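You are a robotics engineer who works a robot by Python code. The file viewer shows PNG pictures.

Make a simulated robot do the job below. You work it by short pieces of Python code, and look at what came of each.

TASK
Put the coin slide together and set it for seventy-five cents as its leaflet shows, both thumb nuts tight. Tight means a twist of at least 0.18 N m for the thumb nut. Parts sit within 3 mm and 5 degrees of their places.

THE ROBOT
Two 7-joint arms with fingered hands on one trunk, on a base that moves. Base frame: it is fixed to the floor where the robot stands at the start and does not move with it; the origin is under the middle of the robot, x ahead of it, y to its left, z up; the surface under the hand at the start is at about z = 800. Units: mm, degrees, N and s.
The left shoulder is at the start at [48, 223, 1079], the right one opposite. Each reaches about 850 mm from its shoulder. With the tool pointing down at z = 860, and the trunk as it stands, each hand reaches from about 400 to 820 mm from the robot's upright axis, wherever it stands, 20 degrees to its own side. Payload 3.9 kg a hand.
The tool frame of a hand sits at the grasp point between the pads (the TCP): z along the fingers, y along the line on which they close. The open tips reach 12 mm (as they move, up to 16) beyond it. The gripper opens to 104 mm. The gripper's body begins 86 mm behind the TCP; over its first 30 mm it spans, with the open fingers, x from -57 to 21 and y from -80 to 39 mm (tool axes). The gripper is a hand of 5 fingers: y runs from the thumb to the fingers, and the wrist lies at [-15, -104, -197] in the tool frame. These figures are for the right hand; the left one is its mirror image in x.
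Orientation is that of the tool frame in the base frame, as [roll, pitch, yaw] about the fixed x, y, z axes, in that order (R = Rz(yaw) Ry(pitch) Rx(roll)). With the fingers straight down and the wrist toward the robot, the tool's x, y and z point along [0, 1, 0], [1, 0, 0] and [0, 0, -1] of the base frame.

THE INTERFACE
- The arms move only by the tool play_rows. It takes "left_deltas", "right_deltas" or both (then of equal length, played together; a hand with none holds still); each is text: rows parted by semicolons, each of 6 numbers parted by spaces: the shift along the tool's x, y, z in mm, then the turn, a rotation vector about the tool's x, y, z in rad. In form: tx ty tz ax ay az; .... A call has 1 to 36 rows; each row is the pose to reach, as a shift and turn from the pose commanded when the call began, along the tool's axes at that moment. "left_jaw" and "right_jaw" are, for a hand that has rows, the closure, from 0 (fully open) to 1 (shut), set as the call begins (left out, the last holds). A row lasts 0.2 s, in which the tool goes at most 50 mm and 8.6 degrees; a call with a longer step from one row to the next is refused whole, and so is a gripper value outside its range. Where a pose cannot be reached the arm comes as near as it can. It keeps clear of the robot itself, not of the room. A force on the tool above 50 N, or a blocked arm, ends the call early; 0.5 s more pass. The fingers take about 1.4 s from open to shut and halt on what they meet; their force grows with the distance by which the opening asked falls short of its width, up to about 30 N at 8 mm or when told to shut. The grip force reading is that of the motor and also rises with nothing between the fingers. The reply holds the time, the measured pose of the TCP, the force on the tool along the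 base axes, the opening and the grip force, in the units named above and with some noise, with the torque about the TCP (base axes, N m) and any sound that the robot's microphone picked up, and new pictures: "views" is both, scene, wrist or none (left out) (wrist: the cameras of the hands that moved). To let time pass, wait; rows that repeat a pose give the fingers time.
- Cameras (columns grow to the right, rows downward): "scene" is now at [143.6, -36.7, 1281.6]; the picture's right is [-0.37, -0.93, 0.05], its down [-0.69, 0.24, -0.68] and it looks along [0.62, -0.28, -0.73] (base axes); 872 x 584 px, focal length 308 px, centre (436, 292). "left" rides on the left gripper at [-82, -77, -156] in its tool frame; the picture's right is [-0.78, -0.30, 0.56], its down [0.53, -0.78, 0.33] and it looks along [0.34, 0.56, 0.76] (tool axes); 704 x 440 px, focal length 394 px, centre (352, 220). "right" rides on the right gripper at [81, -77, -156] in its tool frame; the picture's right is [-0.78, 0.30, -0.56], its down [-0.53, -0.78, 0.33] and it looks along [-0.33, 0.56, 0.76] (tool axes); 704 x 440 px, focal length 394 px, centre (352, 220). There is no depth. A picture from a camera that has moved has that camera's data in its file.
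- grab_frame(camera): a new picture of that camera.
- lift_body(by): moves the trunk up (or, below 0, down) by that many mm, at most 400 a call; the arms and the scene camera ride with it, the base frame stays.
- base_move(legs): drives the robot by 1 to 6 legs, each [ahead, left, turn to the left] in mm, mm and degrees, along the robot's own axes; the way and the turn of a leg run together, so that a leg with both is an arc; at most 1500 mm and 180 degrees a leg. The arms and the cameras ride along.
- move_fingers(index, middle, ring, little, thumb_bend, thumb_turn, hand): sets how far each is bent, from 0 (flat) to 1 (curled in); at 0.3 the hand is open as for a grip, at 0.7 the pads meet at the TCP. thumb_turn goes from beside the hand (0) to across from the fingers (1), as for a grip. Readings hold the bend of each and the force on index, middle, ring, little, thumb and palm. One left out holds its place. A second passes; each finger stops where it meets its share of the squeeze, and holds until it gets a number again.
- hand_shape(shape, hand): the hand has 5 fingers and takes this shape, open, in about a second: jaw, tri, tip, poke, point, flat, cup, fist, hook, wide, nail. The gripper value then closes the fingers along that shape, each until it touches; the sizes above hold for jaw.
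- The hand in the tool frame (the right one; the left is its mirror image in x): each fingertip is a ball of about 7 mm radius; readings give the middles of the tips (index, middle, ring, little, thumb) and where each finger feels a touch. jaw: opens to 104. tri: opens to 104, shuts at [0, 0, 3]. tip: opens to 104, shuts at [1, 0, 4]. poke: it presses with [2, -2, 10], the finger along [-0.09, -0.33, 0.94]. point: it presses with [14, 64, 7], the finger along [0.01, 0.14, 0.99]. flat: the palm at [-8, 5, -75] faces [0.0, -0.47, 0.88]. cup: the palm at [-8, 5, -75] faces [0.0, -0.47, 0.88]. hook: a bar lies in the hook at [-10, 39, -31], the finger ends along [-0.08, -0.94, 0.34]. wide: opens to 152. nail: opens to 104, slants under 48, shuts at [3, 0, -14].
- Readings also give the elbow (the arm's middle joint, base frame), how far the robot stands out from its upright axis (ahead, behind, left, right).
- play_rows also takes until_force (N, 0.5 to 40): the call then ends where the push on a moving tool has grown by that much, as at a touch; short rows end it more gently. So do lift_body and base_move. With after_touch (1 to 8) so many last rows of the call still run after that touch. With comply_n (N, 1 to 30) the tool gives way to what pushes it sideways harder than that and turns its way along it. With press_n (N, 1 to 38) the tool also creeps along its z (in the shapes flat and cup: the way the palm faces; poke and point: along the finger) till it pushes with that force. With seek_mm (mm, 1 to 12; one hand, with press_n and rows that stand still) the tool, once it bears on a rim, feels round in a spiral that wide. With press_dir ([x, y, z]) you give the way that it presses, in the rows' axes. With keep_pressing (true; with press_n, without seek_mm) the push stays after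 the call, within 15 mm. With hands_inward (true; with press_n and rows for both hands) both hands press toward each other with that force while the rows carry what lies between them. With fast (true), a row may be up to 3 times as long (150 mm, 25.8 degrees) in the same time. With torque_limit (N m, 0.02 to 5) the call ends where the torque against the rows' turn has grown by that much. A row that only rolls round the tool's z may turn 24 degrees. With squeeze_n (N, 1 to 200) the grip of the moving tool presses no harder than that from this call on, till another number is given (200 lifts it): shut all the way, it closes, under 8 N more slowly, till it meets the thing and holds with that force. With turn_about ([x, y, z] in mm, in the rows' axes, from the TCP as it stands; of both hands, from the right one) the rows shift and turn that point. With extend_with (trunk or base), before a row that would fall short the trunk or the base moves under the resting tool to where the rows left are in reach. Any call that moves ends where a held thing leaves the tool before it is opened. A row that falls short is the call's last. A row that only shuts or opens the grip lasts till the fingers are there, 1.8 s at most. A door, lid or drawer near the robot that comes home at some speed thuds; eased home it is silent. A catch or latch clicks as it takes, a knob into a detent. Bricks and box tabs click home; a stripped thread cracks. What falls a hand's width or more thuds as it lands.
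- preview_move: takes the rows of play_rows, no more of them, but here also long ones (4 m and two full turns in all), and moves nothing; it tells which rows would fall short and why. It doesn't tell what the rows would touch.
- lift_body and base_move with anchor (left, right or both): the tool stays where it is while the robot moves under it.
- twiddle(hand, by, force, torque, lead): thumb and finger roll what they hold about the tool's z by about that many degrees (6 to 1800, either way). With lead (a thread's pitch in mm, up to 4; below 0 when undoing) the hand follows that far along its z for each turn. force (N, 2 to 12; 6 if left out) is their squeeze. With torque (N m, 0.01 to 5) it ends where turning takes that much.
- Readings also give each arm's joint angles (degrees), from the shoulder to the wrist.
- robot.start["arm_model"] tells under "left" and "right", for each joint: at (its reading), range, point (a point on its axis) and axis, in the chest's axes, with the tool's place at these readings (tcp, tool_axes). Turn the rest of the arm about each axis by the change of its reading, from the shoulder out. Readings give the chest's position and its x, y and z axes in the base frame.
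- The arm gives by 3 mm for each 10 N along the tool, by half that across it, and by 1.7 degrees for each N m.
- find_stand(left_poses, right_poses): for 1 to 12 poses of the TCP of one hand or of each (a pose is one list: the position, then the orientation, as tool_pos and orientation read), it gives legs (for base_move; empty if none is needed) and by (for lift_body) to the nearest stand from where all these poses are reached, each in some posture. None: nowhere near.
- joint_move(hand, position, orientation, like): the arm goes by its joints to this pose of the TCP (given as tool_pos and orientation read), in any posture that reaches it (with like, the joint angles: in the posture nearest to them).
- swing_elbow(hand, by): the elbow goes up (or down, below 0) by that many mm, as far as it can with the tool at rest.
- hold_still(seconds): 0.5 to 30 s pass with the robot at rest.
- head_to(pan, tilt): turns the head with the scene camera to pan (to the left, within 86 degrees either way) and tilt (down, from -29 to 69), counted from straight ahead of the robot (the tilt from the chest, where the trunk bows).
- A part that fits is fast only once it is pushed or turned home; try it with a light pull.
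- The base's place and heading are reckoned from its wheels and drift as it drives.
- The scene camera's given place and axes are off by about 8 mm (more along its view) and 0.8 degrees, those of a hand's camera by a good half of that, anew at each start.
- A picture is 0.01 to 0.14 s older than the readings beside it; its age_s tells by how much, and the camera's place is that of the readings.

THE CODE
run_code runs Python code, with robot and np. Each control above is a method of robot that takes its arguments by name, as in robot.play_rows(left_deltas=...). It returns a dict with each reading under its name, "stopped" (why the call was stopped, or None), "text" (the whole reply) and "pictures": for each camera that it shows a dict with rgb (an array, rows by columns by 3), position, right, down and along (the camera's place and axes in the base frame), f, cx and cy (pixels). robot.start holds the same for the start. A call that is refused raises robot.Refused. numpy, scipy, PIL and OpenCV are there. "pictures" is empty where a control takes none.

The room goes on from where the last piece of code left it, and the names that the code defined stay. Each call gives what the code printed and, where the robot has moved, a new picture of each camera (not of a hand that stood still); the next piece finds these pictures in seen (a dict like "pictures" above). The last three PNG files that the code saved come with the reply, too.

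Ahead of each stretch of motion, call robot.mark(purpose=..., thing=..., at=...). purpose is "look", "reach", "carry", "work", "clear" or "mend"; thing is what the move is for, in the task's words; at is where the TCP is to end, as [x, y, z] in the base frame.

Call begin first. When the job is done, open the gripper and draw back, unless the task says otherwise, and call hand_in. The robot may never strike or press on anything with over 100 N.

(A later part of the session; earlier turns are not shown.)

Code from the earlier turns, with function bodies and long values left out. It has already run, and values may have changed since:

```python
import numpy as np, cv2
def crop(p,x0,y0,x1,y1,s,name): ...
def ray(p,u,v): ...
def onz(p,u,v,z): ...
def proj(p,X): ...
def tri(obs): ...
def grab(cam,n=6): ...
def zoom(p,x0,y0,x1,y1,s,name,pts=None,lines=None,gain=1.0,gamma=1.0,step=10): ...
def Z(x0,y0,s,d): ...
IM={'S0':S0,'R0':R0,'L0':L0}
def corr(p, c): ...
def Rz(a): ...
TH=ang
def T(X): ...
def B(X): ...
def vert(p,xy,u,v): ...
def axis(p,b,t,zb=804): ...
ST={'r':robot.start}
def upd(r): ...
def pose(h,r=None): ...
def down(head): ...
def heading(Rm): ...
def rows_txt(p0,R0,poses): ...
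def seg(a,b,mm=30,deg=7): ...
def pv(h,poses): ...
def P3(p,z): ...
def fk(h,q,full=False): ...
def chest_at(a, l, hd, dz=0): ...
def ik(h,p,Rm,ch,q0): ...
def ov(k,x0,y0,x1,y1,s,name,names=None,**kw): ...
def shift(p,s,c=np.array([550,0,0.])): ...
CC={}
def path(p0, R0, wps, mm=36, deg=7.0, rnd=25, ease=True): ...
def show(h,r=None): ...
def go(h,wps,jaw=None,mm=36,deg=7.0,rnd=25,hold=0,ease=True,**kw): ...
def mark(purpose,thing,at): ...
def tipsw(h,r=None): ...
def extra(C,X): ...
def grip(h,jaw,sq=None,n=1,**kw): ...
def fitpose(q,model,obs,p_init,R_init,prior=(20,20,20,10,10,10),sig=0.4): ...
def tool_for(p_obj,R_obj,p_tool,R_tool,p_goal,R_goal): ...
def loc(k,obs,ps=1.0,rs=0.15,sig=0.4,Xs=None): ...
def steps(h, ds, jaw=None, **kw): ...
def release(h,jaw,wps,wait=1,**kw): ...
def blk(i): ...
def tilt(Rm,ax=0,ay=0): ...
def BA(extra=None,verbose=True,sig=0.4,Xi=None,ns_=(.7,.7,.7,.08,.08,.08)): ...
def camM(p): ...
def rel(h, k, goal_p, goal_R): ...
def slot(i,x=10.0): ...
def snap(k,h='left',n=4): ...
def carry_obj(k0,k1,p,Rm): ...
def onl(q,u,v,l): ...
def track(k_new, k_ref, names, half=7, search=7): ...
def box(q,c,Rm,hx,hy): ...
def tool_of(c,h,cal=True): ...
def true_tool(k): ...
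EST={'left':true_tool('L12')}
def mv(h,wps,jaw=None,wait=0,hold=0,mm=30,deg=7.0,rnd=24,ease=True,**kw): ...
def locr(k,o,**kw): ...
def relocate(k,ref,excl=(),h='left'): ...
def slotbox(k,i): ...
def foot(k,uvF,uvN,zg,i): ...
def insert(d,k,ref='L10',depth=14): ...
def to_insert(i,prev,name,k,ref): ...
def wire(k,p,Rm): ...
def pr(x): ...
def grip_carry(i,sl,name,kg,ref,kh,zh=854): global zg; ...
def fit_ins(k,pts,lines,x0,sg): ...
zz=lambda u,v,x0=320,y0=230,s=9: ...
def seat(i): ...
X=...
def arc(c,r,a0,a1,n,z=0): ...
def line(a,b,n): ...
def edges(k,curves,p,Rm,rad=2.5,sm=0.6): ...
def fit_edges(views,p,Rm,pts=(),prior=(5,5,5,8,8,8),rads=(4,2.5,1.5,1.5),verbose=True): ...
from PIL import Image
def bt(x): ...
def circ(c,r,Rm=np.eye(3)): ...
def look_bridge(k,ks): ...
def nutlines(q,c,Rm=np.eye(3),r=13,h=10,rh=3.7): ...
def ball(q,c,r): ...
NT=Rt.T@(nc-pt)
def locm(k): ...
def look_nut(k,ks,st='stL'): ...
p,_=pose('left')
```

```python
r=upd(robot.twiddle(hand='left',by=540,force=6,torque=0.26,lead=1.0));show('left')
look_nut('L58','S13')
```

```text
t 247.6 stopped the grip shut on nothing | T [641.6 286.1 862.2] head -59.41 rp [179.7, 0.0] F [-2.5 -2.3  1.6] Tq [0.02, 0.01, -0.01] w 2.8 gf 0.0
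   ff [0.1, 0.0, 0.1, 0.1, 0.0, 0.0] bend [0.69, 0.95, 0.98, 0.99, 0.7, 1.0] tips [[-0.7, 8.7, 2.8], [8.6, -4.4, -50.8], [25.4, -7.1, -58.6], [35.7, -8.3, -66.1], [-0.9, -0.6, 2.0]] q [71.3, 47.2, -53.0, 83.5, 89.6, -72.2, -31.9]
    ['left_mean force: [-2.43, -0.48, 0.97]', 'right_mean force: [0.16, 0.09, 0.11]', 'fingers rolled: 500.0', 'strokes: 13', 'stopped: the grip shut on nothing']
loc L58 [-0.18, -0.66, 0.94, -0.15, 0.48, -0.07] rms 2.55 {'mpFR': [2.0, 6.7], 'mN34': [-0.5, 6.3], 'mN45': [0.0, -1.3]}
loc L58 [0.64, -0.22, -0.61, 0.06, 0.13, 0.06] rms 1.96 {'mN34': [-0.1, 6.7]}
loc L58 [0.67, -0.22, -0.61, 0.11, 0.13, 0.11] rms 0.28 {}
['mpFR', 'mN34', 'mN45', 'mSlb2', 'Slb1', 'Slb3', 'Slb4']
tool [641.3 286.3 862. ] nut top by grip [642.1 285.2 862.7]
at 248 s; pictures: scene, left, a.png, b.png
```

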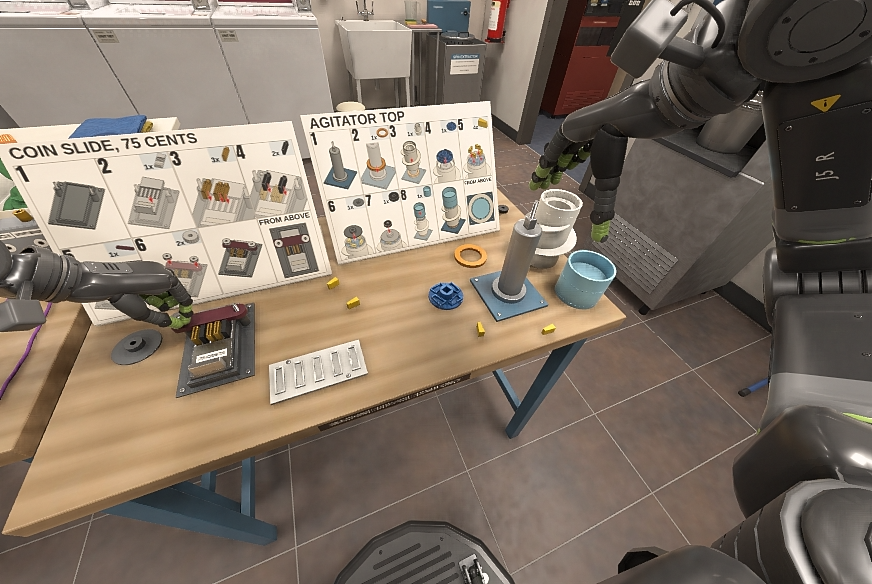

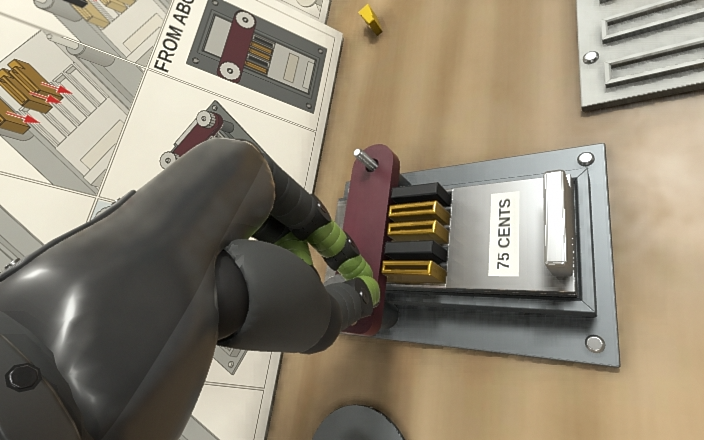

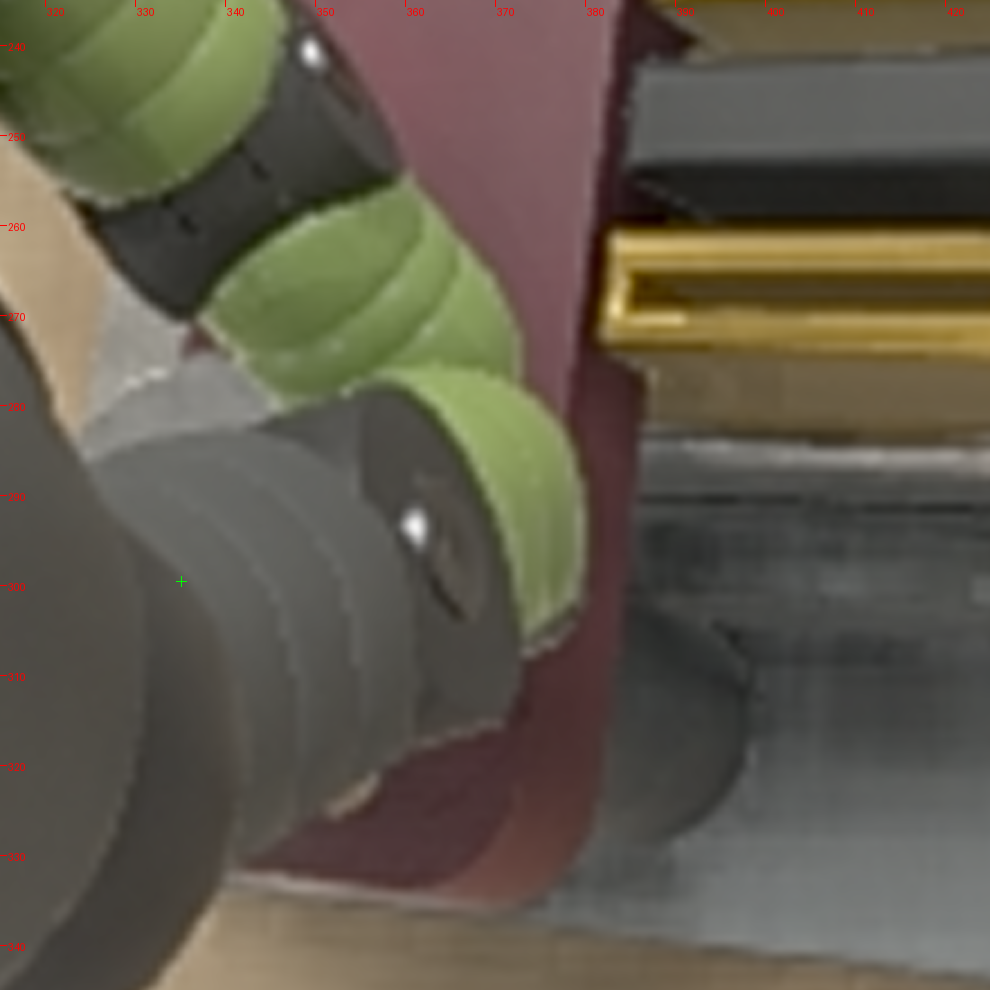

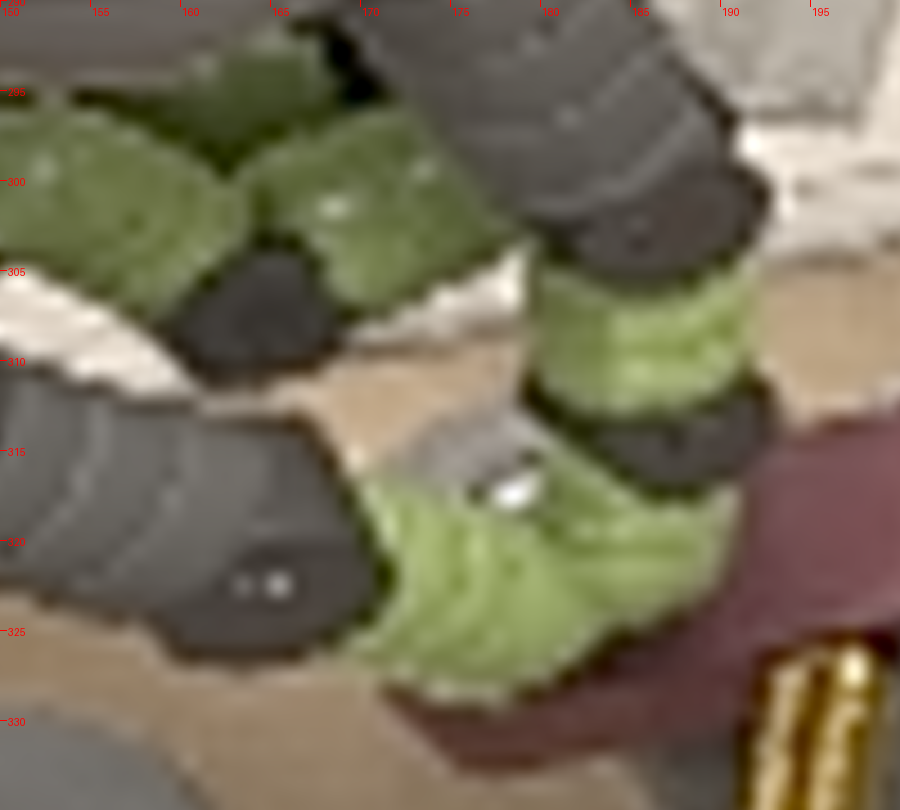

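```python
pt,Rt=true_tool('L58');EST['left']=(pt,pose('left')[1])
gN=X['stL'].copy();gN[2]=855.8
mark('mend','thumb nut',gN)
Rh=down(TH+10)
r=mv('left',[(B([641.5,286.5,871]),down(TH-50)),(gN+[0,0,21],Rh)],mm=20,deg=8,rnd=10,jaw=0.8)
r=upd(robot.hand_shape(shape='tri',hand='left'));show('left')
look_nut('L59','S14')
```

```text
t 250.0 stopped None | T [657.9 290.9 876.7] head 10.09 rp [180.0, 0.2] F [-0.6  0.1 -0.2] Tq [0.01, 0.04, 0.02] w 23.0 gf 0.0
   ff [0.0, 0.0, 0.1, 0.1, 0.0, 0.0] bend [0.61, 0.93, 0.95, 0.96, 0.62, 1.0] tips [[-0.4, 17.4, 4.4], [9.3, -4.1, -46.6], [23.7, -7.6, -55.0], [35.8, -8.7, -61.8], [0.2, -19.0, 2.5]] q [73.4, 44.3, -58.2, 99.9, 44.3, -85.8, 55.3]
    ["left joints allow a turn about the tool's z of: [140.0, -130.0]"]
t 250.9 stopped None | T [657.9 291.1 876.7] head 10.09 rp [-180.0, 0.1] F [-0.7  0.   0.5] Tq [0.03, -0.02, -0.02] w 94.8 gf 0.1
   ff [0.0, 0.1, 0.0, 0.0, 0.0, 0.0] bend [0.32, 0.33, 0.95, 0.96, 0.34, 0.98] tips [[-8.2, 57.6, 2.8], [8.8, 54.6, 3.8], [23.7, -7.6, -55.0], [35.8, -8.7, -61.8], [0.3, -58.4, 2.6]] q [73.4, 44.3, -58.2, 99.8, 44.3, -85.8, 55.2]
loc L59 [-0.04, 1.04, 0.05, -0.05, 0.09, 0.04] rms 0.14 {}
['msFL', 'msFR', 'mpFL', 'mpFR', 'mN01', 'mN12', 'mN34', 'mN45', 'mSlb2', 'stR']
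tool [657.4 291.8 875.4] nut top by grip [658.7 292.2 876.1]
at 261 s; pictures: scene, left, a.png, b.png
```

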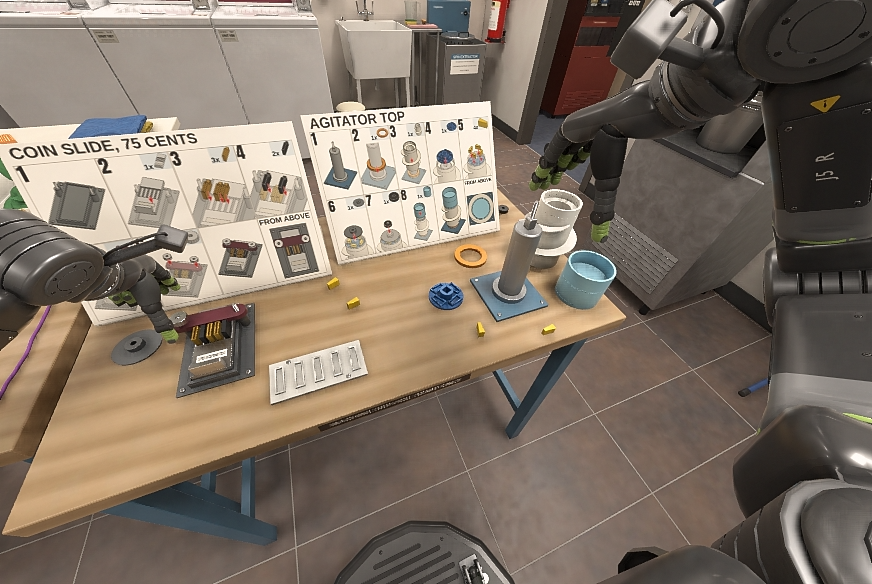

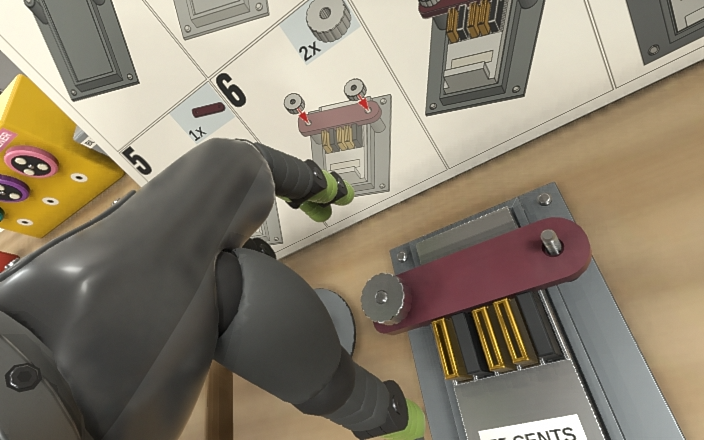

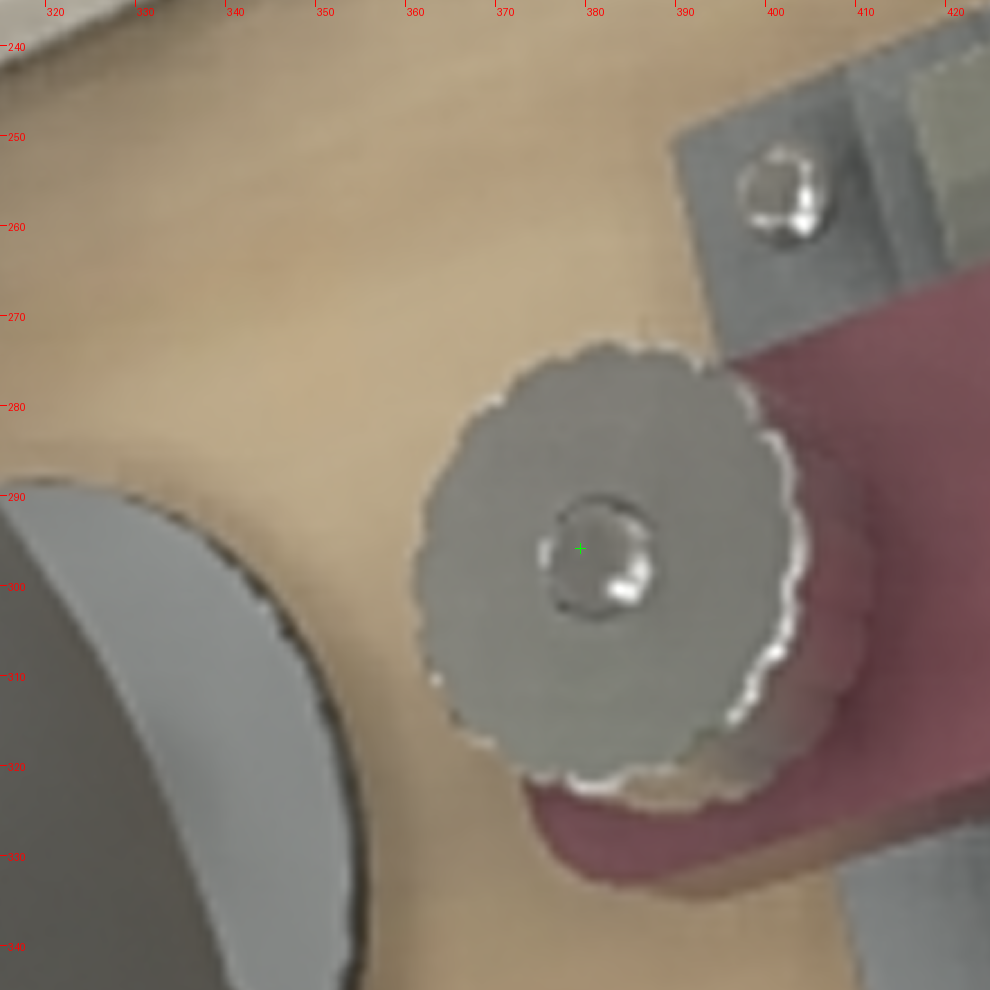

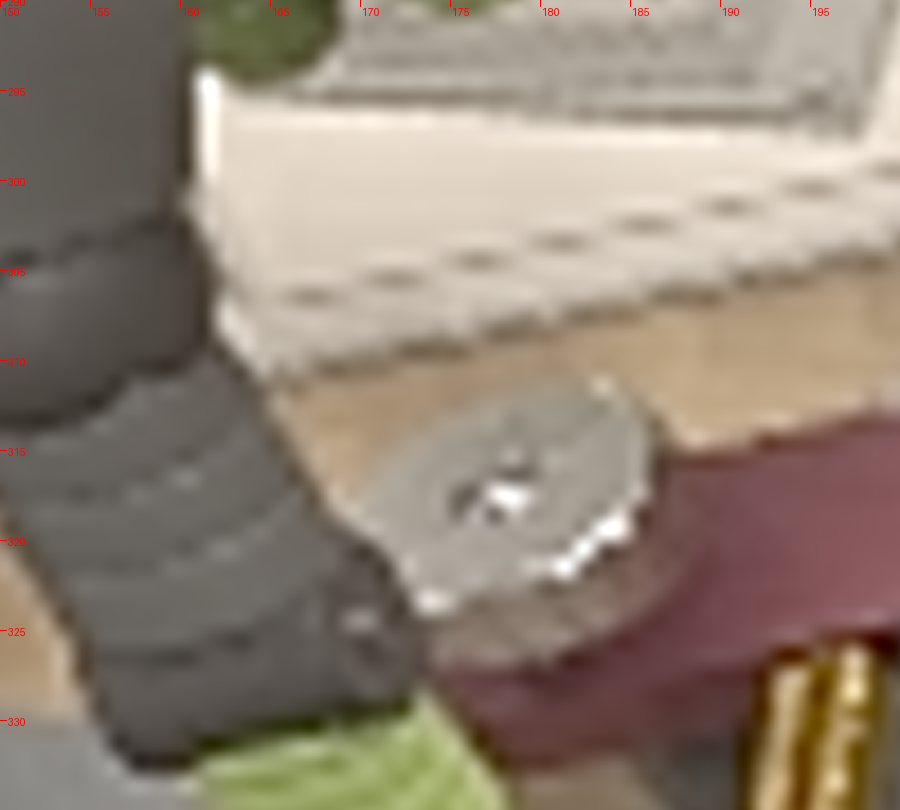

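```python
for z in (856,857,858,859): print(z,T(onz(CC['L59'],381.8,297.2,z)).round(1))
pt,Rt=true_tool('L59');EST['left']=(pt,pose('left')[1])
gN=B([658.0,290.2,856.0])
r=mv('left',[(gN,Rh)],jaw=0.6,wait=2,mm=9,hold=1)
look_nut('L60','S15')
```

```text
856 [658.1 290.7 856. ]
857 [657.8 290.2 857. ]
858 [657.4 289.7 858. ]
859 [657.  289.2 859. ]
t 265.2 stopped None | T [657.5 288.3 856.8] head 10.09 rp [-179.9, 0.2] F [-0.8  0.2 -0.1] Tq [0.0, 0.01, -0.01] w 40.5 gf 0.1
   ff [0.1, 0.0, 0.1, 0.0, 0.0, 0.0] bend [0.54, 0.54, 0.95, 0.96, 0.54, 1.0] tips [[-8.0, 27.6, 2.9], [9.3, 27.9, 4.0], [23.7, -7.6, -55.0], [35.8, -8.7, -61.8], [-0.4, -29.8, 2.6]] q [71.3, 44.1, -58.8, 99.5, 42.5, -83.9, 55.8]
    ["left joints allow a turn about the tool's z of: [140.0, -130.0]"]
loc L60 [0.66, 0.18, 0.76, -0.0, 0.11, -0.0] rms 0.15 {}
['msFL', 'msFR', 'mpFR', 'mN01', 'mN12', 'mN45', 'mSlb2', 'stR']
tool [657.9 290.1 855.4] nut top by grip [659.2 290.5 856.1]
at 265 s; pictures: scene, left, a.png, b.png
```

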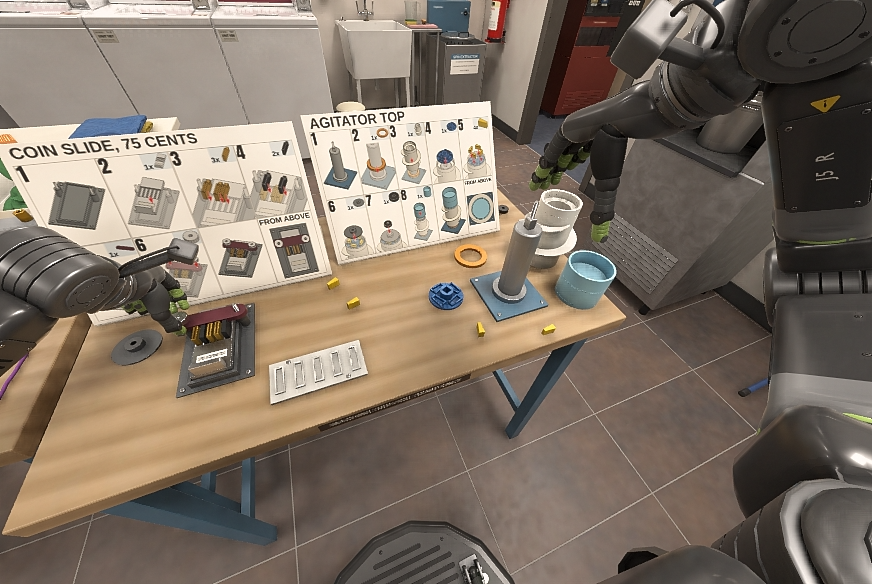

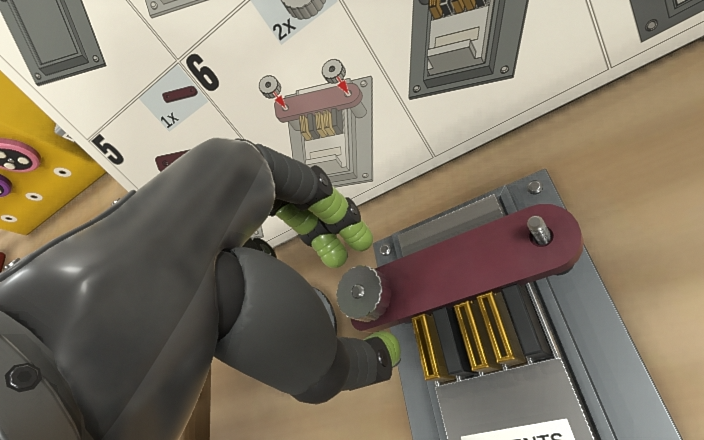

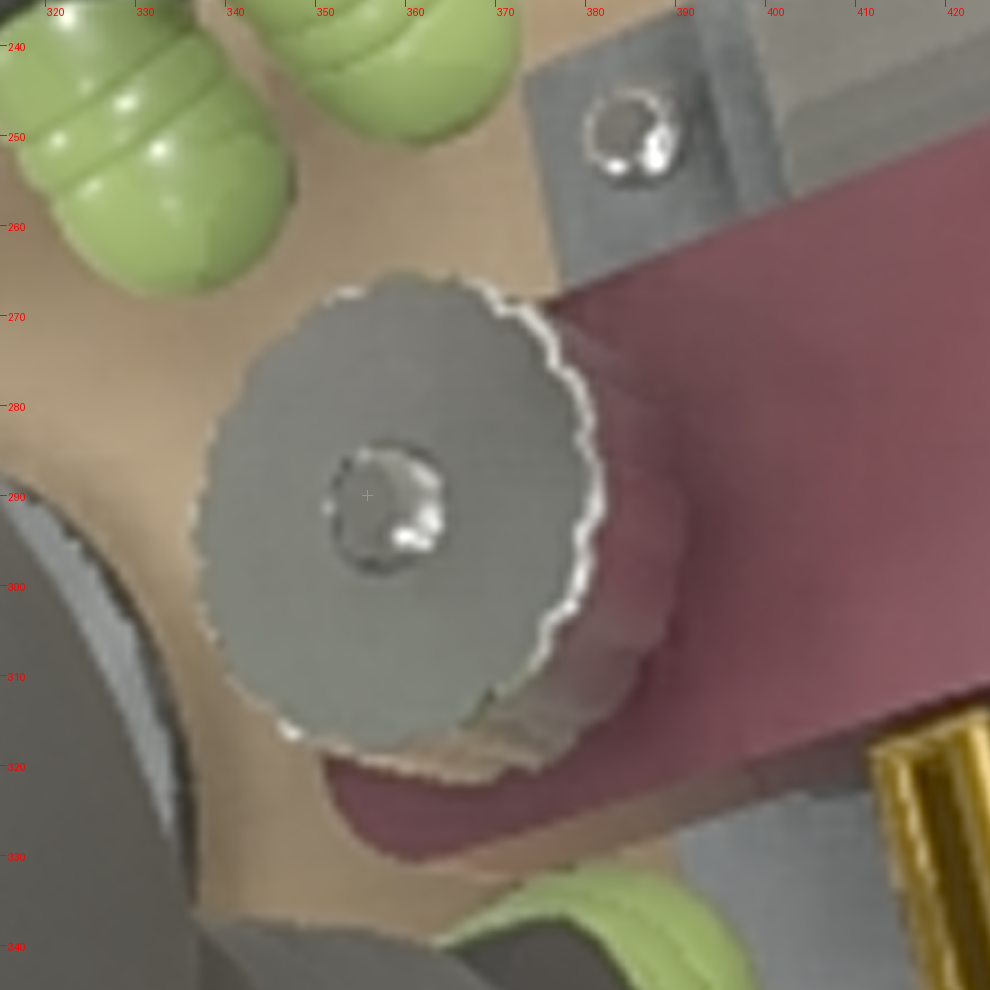

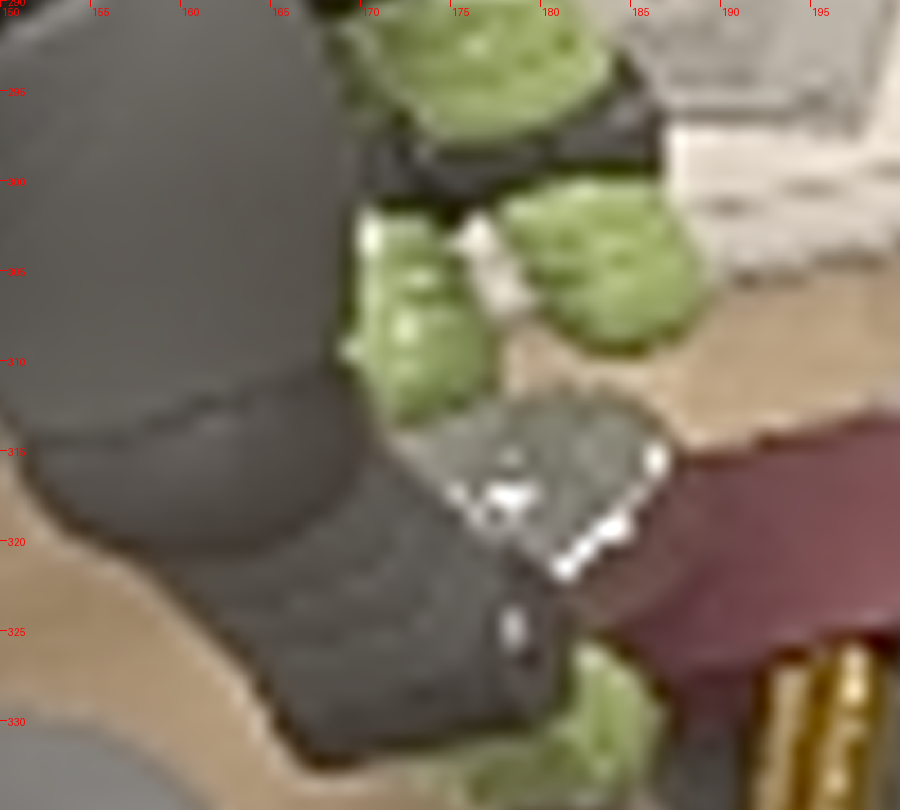

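```python
mark('work','thumb nut',gN)
r=grip('left',1.0,sq=16,n=2)
look_nut('L61','S16')
```

```text
t 266.8 stopped None | T [657.5 288.5 856.7] head 10.09 rp [-180.0, 0.1] F [-0.1 -0.9  0.3] Tq [-0.0, -0.07, -0.01] w 15.7 gf 14.1
   ff [6.9, 7.7, 0.0, 0.0, 12.6, 0.0] bend [0.64, 0.64, 0.98, 0.99, 0.62, 1.0] tips [[-9.0, 14.3, 3.8], [8.0, 16.1, 3.8], [24.5, -7.3, -58.9], [36.5, -8.1, -66.3], [0.2, -18.0, 3.3]] q [71.2, 44.2, -58.8, 99.5, 42.5, -83.8, 55.8]
    ['left_mean force: [0.29, -0.02, -0.02]', 'left_touch: [[-5.9, 10.9, 4.3], [7.2, 11.1, 4.4], -, -, [-0.6, -12.8, 2.6]]', 'right_mean force: [0.05, 0.19, 0.07]', "left joints allow a turn about the tool's z of: [140.0, -130.0]"]
loc L61 [0.95, 0.14, 0.87, -0.01, 0.08, 0.06] rms 0.16 {}
['msFL', 'msFR', 'mpFR', 'mN01', 'mN12', 'mN45', 'mSlb2', 'stR']
tool [657.8 290.1 855.1] nut top by grip [659.1 290.5 855.8]
at 267 s; pictures: scene, left, a.png, b.png
```

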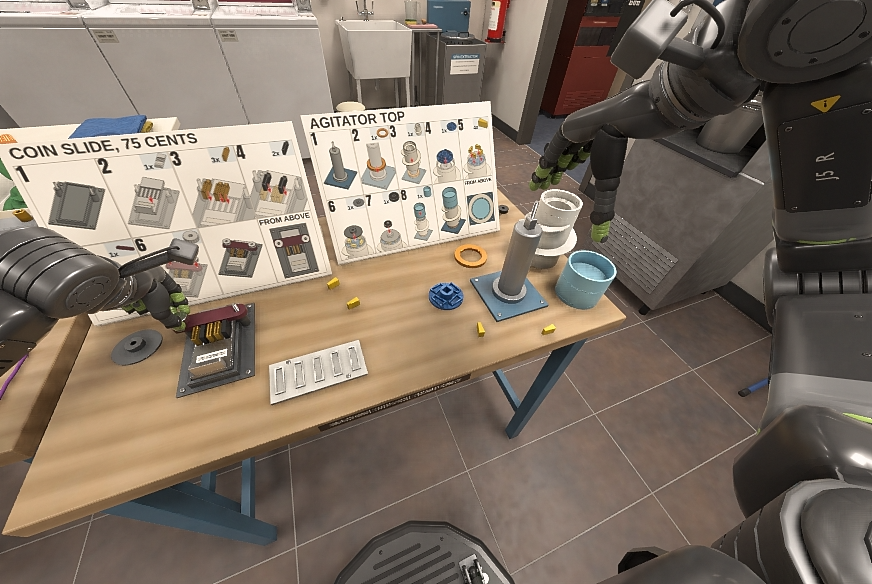

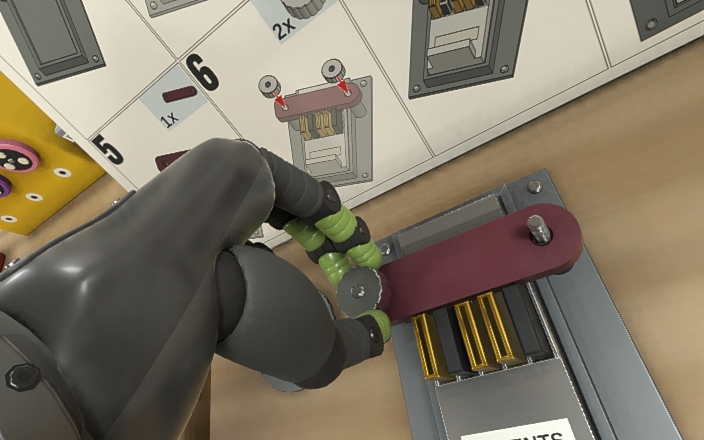

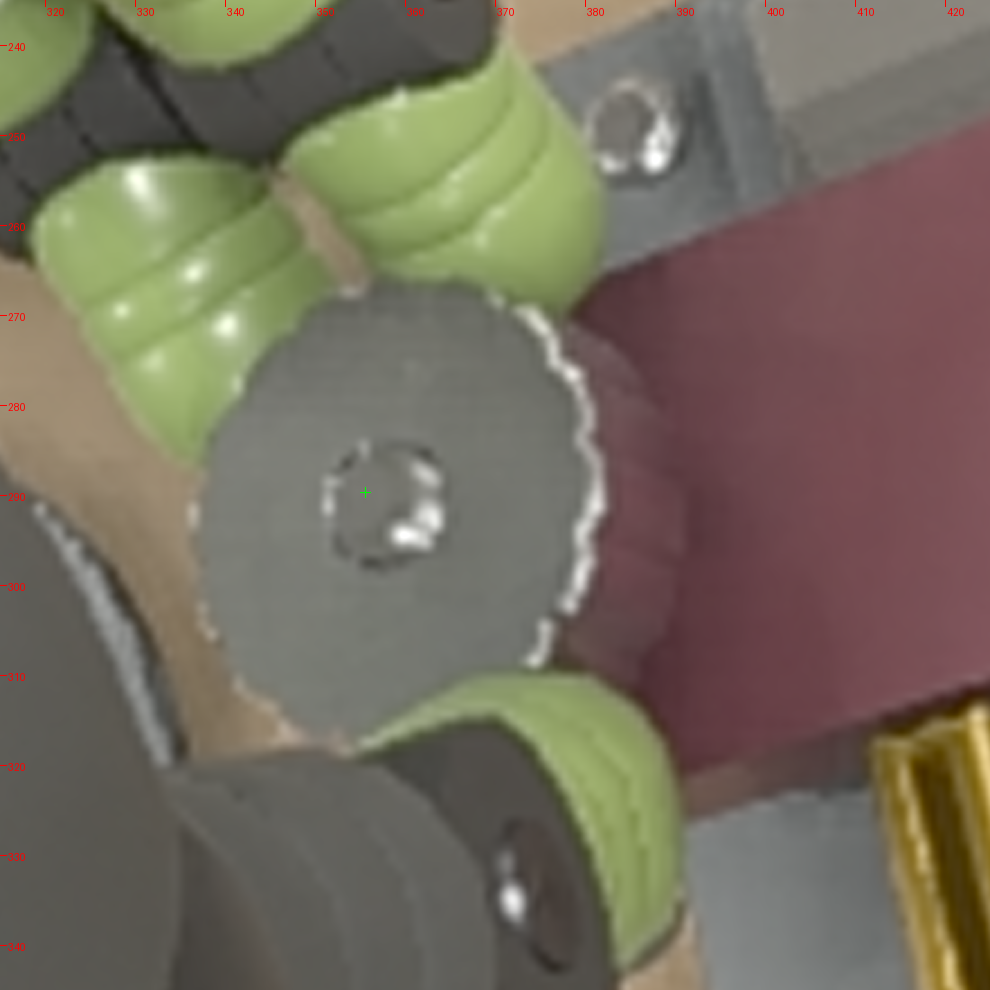

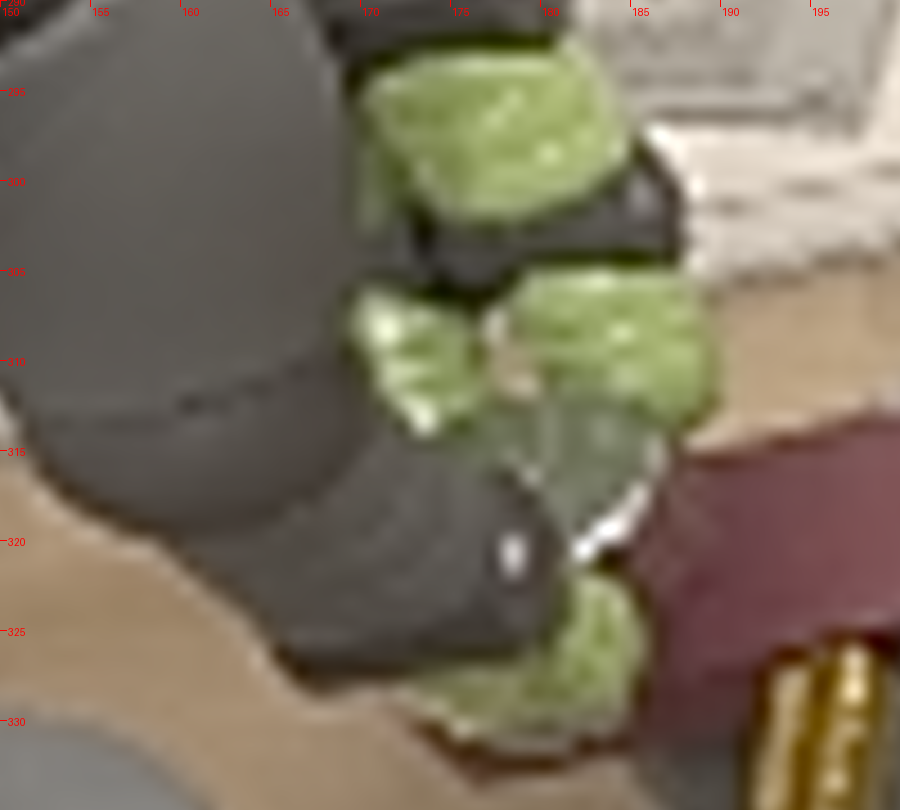

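```python
def turn(h,deg,step=3,**kw):
    n=int(round(abs(deg)/step))
    rows='; '.join('0 0 0 0 0 %.5f'%np.radians(deg*(i+1)/n) for i in range(n))
    r=upd(robot.play_rows(**{h+'_deltas':rows},**kw));show(h);return r
r=turn('left',45,3,torque_limit=0.26)
look_nut('L62','S17')
```

```text
t 272.3 stopped None | T [662.8 295.1 857.2] head -34.51 rp [-180.0, -0.3] F [ 6.8  6.8 -1.8] Tq [-0.0, -0.01, -0.01] w 12.3 gf 15.4
   ff [12.9, 2.2, 0.0, 0.1, 16.2, 0.0] bend [0.62, 0.7, 1.0, 1.0, 0.63, 1.0] tips [[-10.6, 15.9, 5.0], [9.1, 8.6, 2.1], [25.5, -4.2, -65.7], [36.8, -4.9, -71.3], [3.4, -13.7, 1.7]] q [71.5, 48.8, -56.3, 89.5, 73.0, -66.0, -1.0]
    ['left_touch: [[-10.1, 11.7, 5.8], [3.7, 6.6, 1.3], -, -, [1.7, -9.9, 1.4]]', "left joints allow a turn about the tool's z of: [90.0, -180.0]"]
loc L62 [1.01, -0.03, 2.05, -0.0, 0.1, 0.09] rms 0.35 {}
['mpFR', 'mN12', 'mN23', 'mN34', 'mN45', 'mSlb2', 'Slb1', 'Slb4']
tool [662.5 294.9 856.5] nut top by grip [663.8 294.3 857.2]
at 272 s; pictures: scene, left, a.png, b.png
```

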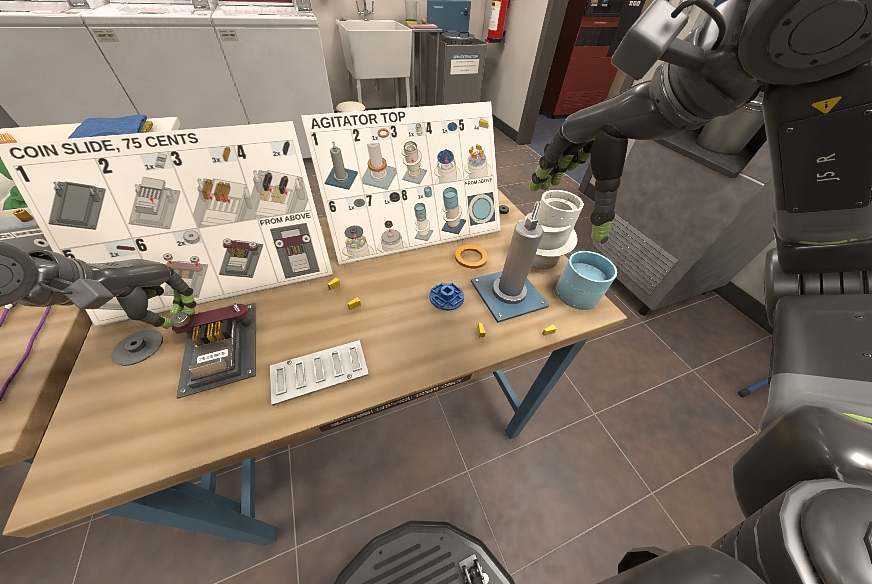

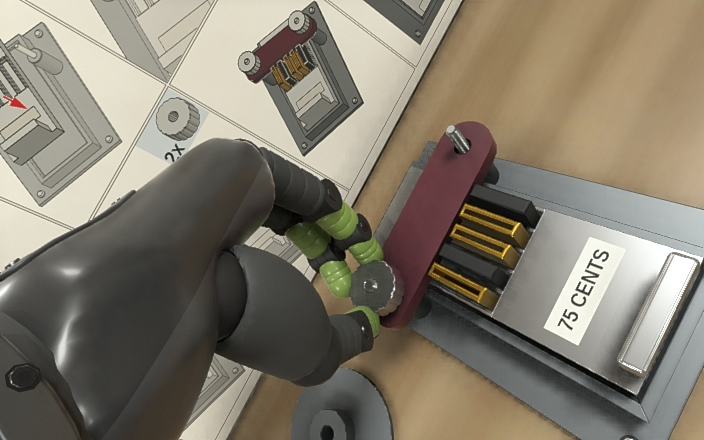

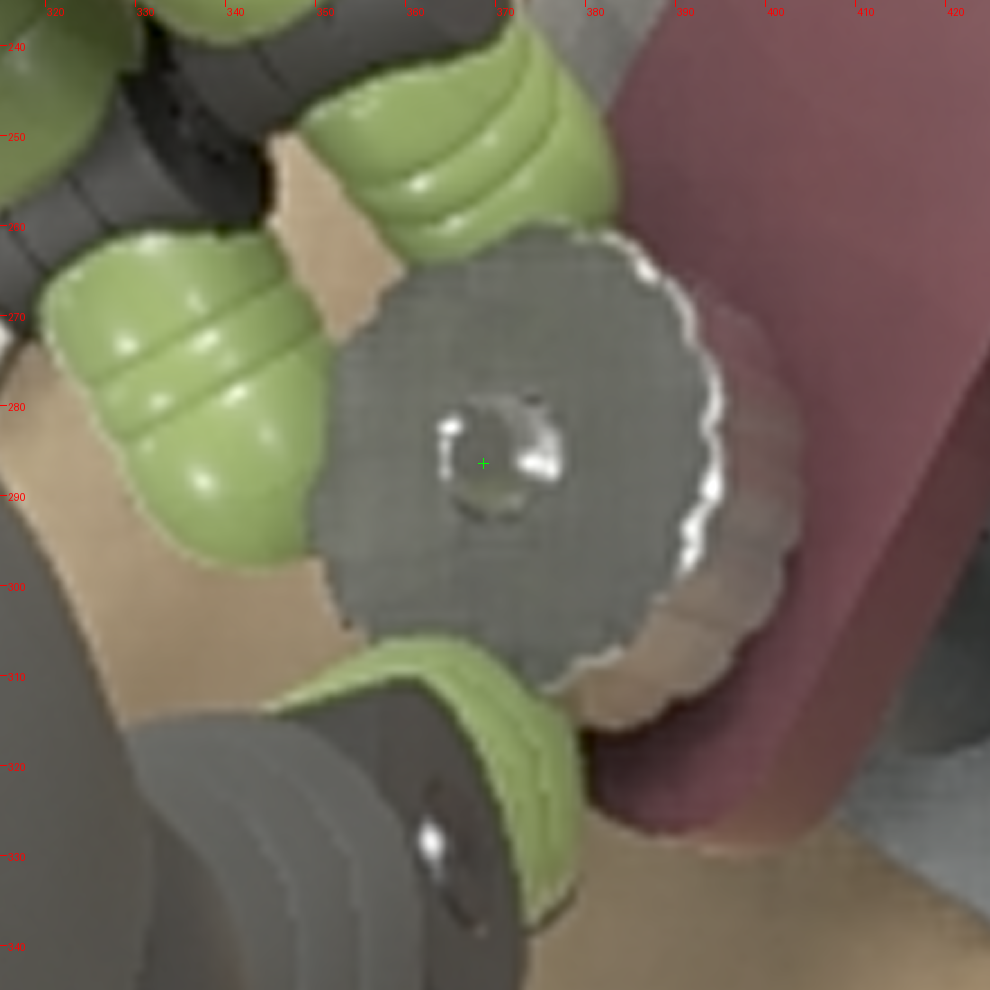

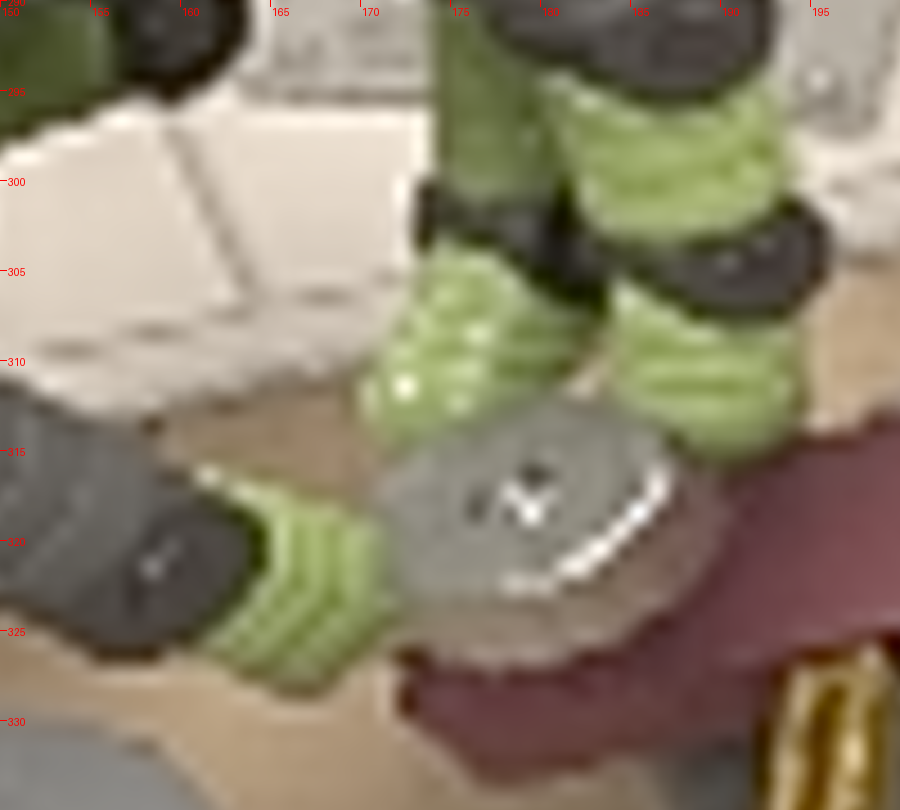

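```python
from scipy.ndimage import map_coordinates,gaussian_filter
def topview(k,c,R=18,s=14):
    g1=np.arange(-R*s,R*s+1)/s;ll,aa=np.meshgrid(-g1,-g1)
    P_=c+B(np.stack([aa,ll,0*aa],-1));uv=proj(CC[k],P_)
    return cv2.remap(np.float32(IM[k]['rgb']),np.float32(uv[...,0]-.5),np.float32(uv[...,1]-.5),cv2.INTER_CUBIC)
cs={'L57':(358.2,292.9),'L59':(381.8,297.2),'L60':(357.8,291.5),'L61':(357.6,291.2),'L62':(370.8,286.0),'L56':(357.8,291.5)}
tl=[]
for k,uv in cs.items():
    c=onz(CC[k],*uv,857 if k!='L56' else 861);im=topview(k,c);im=255*(np.clip(im,0,255)/255)**0.8
    im=np.clip((im-60)*1.8,0,255).astype(np.uint8).copy();cv2.putText(im,k,(5,20),0,0.7,(255,0,0),2);tl.append(im);print(k,T(c).round(1))
Image.fromarray(np.vstack([np.hstack(tl[:3]),np.hstack(tl[3:])])).save('a.png')
print(ST['r']['text'])
```

```text
L57 [657.8 290.3 857. ]
L59 [657.8 290.2 857. ]
L60 [657.8 290.6 857. ]
L61 [657.9 290.6 857. ]
L62 [658.5 289.9 857. ]
L56 [658.2 290.5 861. ]
time_s: 272.3
left_tool_pos: [725.5, -4.9, 857.2]
left_orientation: [-180.0, -0.3, 31.1]
left_wrist_force: [9.0, 3.4, -1.8]
left_ft_torque: [-0.01, -0.01, -0.01]
left_gripper_width: 12.3
left_gripper_force: 15.4
left_shape: tri
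left_bend: [0.62, 0.7, 1.0, 1.0, 0.63, 1.0]
left_finger forces: [12.9, 2.2, 0.0, 0.1, 16.2, 0.0]
left_fingertips: [[-10.6, 15.9, 5.0], [9.1, 8.6, 2.1], [25.5, -4.2, -65.7], [36.8, -4.9, -71.3], [3.4, -13.7, 1.7]]
left_touch: [[-10.1, 11.7, 5.8], [3.7, 6.6, 1.3], -, -, [1.7, -9.9, 1.4]]
left_joint angles: [71.5, 48.8, -56.3, 89.5, 73.0, -66.0, -1.0]
left_elbow: [510.0, 334.4, 994.4]
right_tool_pos: [314.8, -420.2, 1086.9]
right_orientation: [-179.9, 0.1, 65.6]
right_wrist_force: [-0.4, -0.3, 0.0]
right_ft_torque: [0.0, -0.02, 0.0]
right_gripper_width: 103.7
right_gripper_force: 0.0
right_shape: jaw
right_bend: [0.3, 0.3, 0.3, 0.3, 0.3, 0.97]
right_finger forces: [0.0, 0.0, 0.0, 0.0, 0.1, 0.0]
right_fingertips: [[6.4, 57.2, 3.5], [-11.2, 58.9, 4.2], [-28.1, 59.5, 0.0], [-43.7, 57.1, -19.1], [0.1, -59.7, 1.8]]
right_joint angles: [84.4, 64.5, -26.5, 124.8, -97.3, 114.1, -132.4]
right_elbow: [51.2, -528.7, 1068.6]
left joints allow a turn about the tool's z of: [90.0, -180.0]
trunk travel left (down, up): [-204.0, 187.0]
robot x, y, heading: [85.0, 20.9, -24.7]
stands out: [648.0, 412.0, 538.0, 593.0]
chest position: [93.5, 16.0, 1088.2]
chest axes: [[0.9037, -0.4086, -0.128], [0.4119, 0.9112, -0.0009], [0.117, -0.0519, 0.9918]]
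head pan, tilt: [-21.9, 40.0]
at 272 s; pictures: a.png
```

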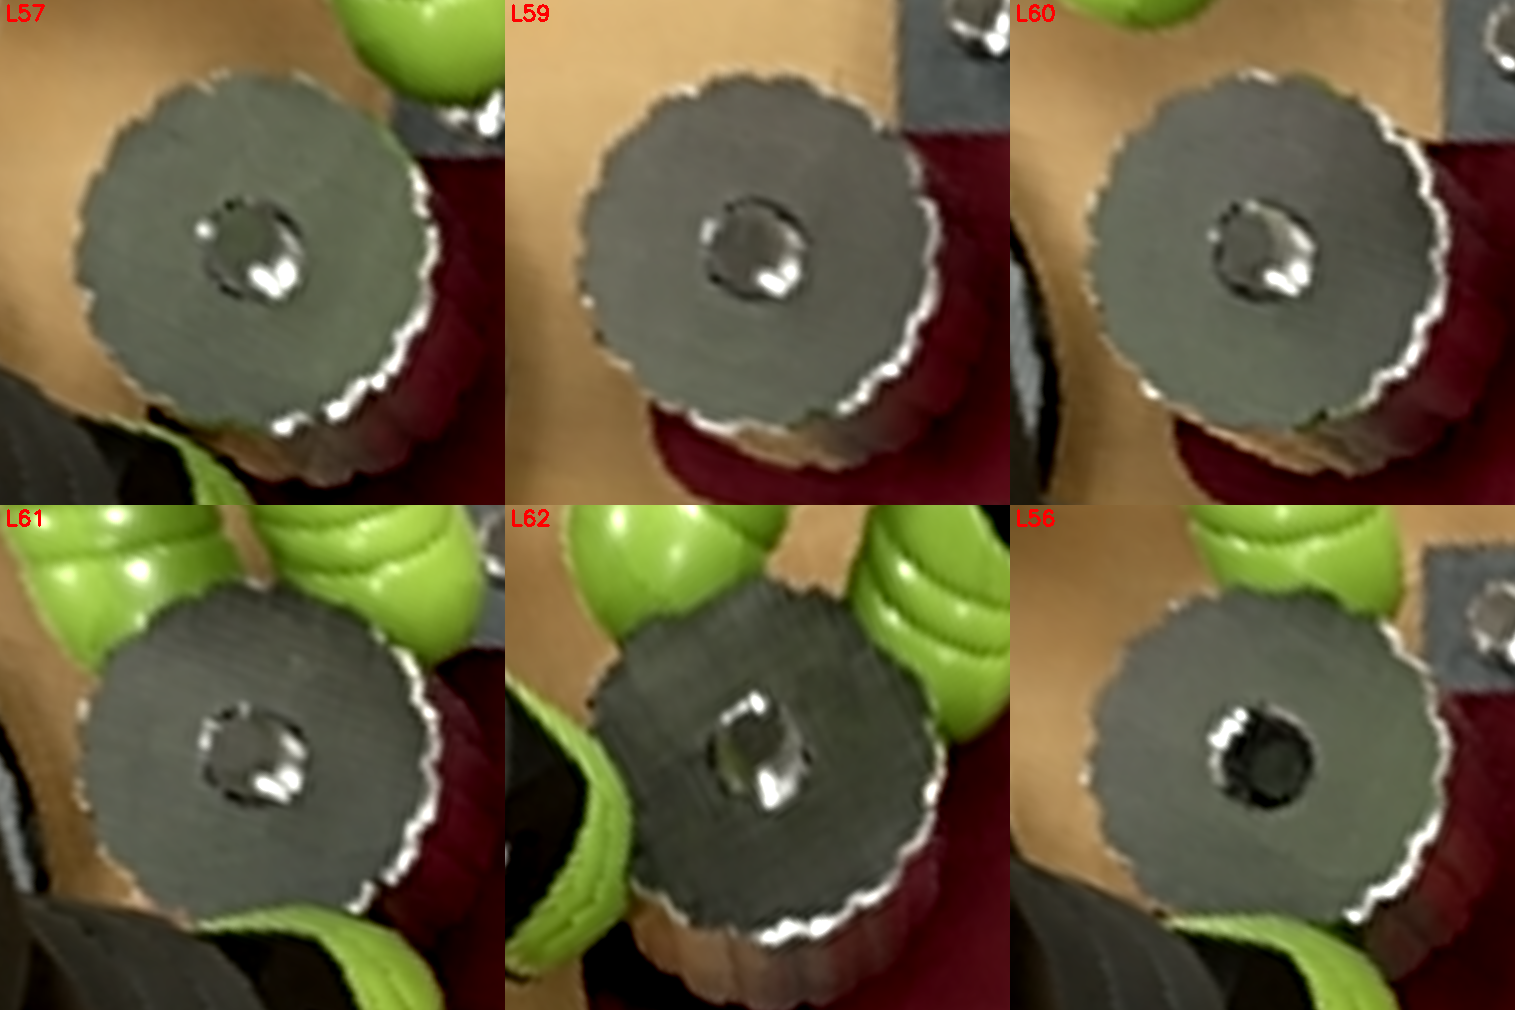

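```python
def polar(k,c,r0=10.5,r1=15):
    an=np.radians(np.arange(0,360,0.5));rr=np.arange(r0,r1,0.05)
    A,Rr=np.meshgrid(an,rr);P_=c+B(np.stack([Rr*np.cos(A),Rr*np.sin(A),0*A],-1));uv=proj(CC[k],P_)
    return cv2.remap(np.float32(IM[k]['rgb']),np.float32(uv[...,0]-.5),np.float32(uv[...,1]-.5),cv2.INTER_CUBIC)
def knurl(k,c,Ns=(14,15,16,17,18,20)):
    im=polar(k,c);band=im[32:58]  # r 12.1..13.4
    out={}
    s=band.mean(0);s=s-gaussian_filter(s,(25,0),mode='wrap')
    # sign so that + means more nut
    d=gaussian_filter(im[10:22].mean(0)-im[62:76].mean(0),(12,0),mode='wrap')
    w=(s*d).sum(1)/((d*d).sum(1)+300);w=np.clip(w,-0.25,0.25)
    an=np.radians(np.arange(0,360,0.5))
    return {N:(round(float(abs((w*np.exp(1j*N*an)).mean())),3),round(float(np.degrees(np.angle((w*np.exp(1j*N*an)).mean()))/N),1)) for N in Ns},im
tl=[]
print('L36',knurl('L36',X['nut1'])[0])
for k,uv in cs.items():
    c=onz(CC[k],*uv,857 if k!='L56' else 861);o,im=knurl(k,c);print(k,o)
    im=cv2.resize(np.clip((im-30)*1.6,0,255).astype(np.uint8),(1440,135));cv2.putText(im,k,(5,20),0,0.7,(255,0,0),2);tl.append(im)
Image.fromarray(np.vstack(tl)).save('a.png')
```

```text
L36 {14: (0.009, 10.6), 15: (0.013, 5.1), 16: (0.076, 9.0), 17: (0.019, -8.5), 18: (0.023, 4.4), 20: (0.009, 8.8)}
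L57 {14: (0.012, -11.7), 15: (0.03, 0.7), 16: (0.063, 3.5), 17: (0.017, -3.5), 18: (0.041, 9.6), 20: (0.013, -6.8)}
L59 {14: (0.008, 9.2), 15: (0.018, -9.2), 16: (0.083, 8.6), 17: (0.016, -5.8), 18: (0.029, -5.0), 20: (0.005, 6.5)}
L60 {14: (0.015, 12.6), 15: (0.013, 9.8), 16: (0.046, 8.7), 17: (0.02, -7.3), 18: (0.017, 9.7), 20: (0.011, 2.4)}
L61 {14: (0.029, 11.0), 15: (0.021, 6.4), 16: (0.039, 10.1), 17: (0.019, -9.1), 18: (0.016, 5.4), 20: (0.028, -1.5)}
L62 {14: (0.033, 11.8), 15: (0.028, -2.1), 16: (0.038, -1.6), 17: (0.054, 7.4), 18: (0.024, -1.0), 20: (0.018, 2.8)}
L56 {14: (0.027, -12.1), 15: (0.02, 9.4), 16: (0.045, 3.1), 17: (0.031, 8.4), 18: (0.018, -0.3), 20: (0.018, -6.2)}
at 272 s; pictures: a.png
```

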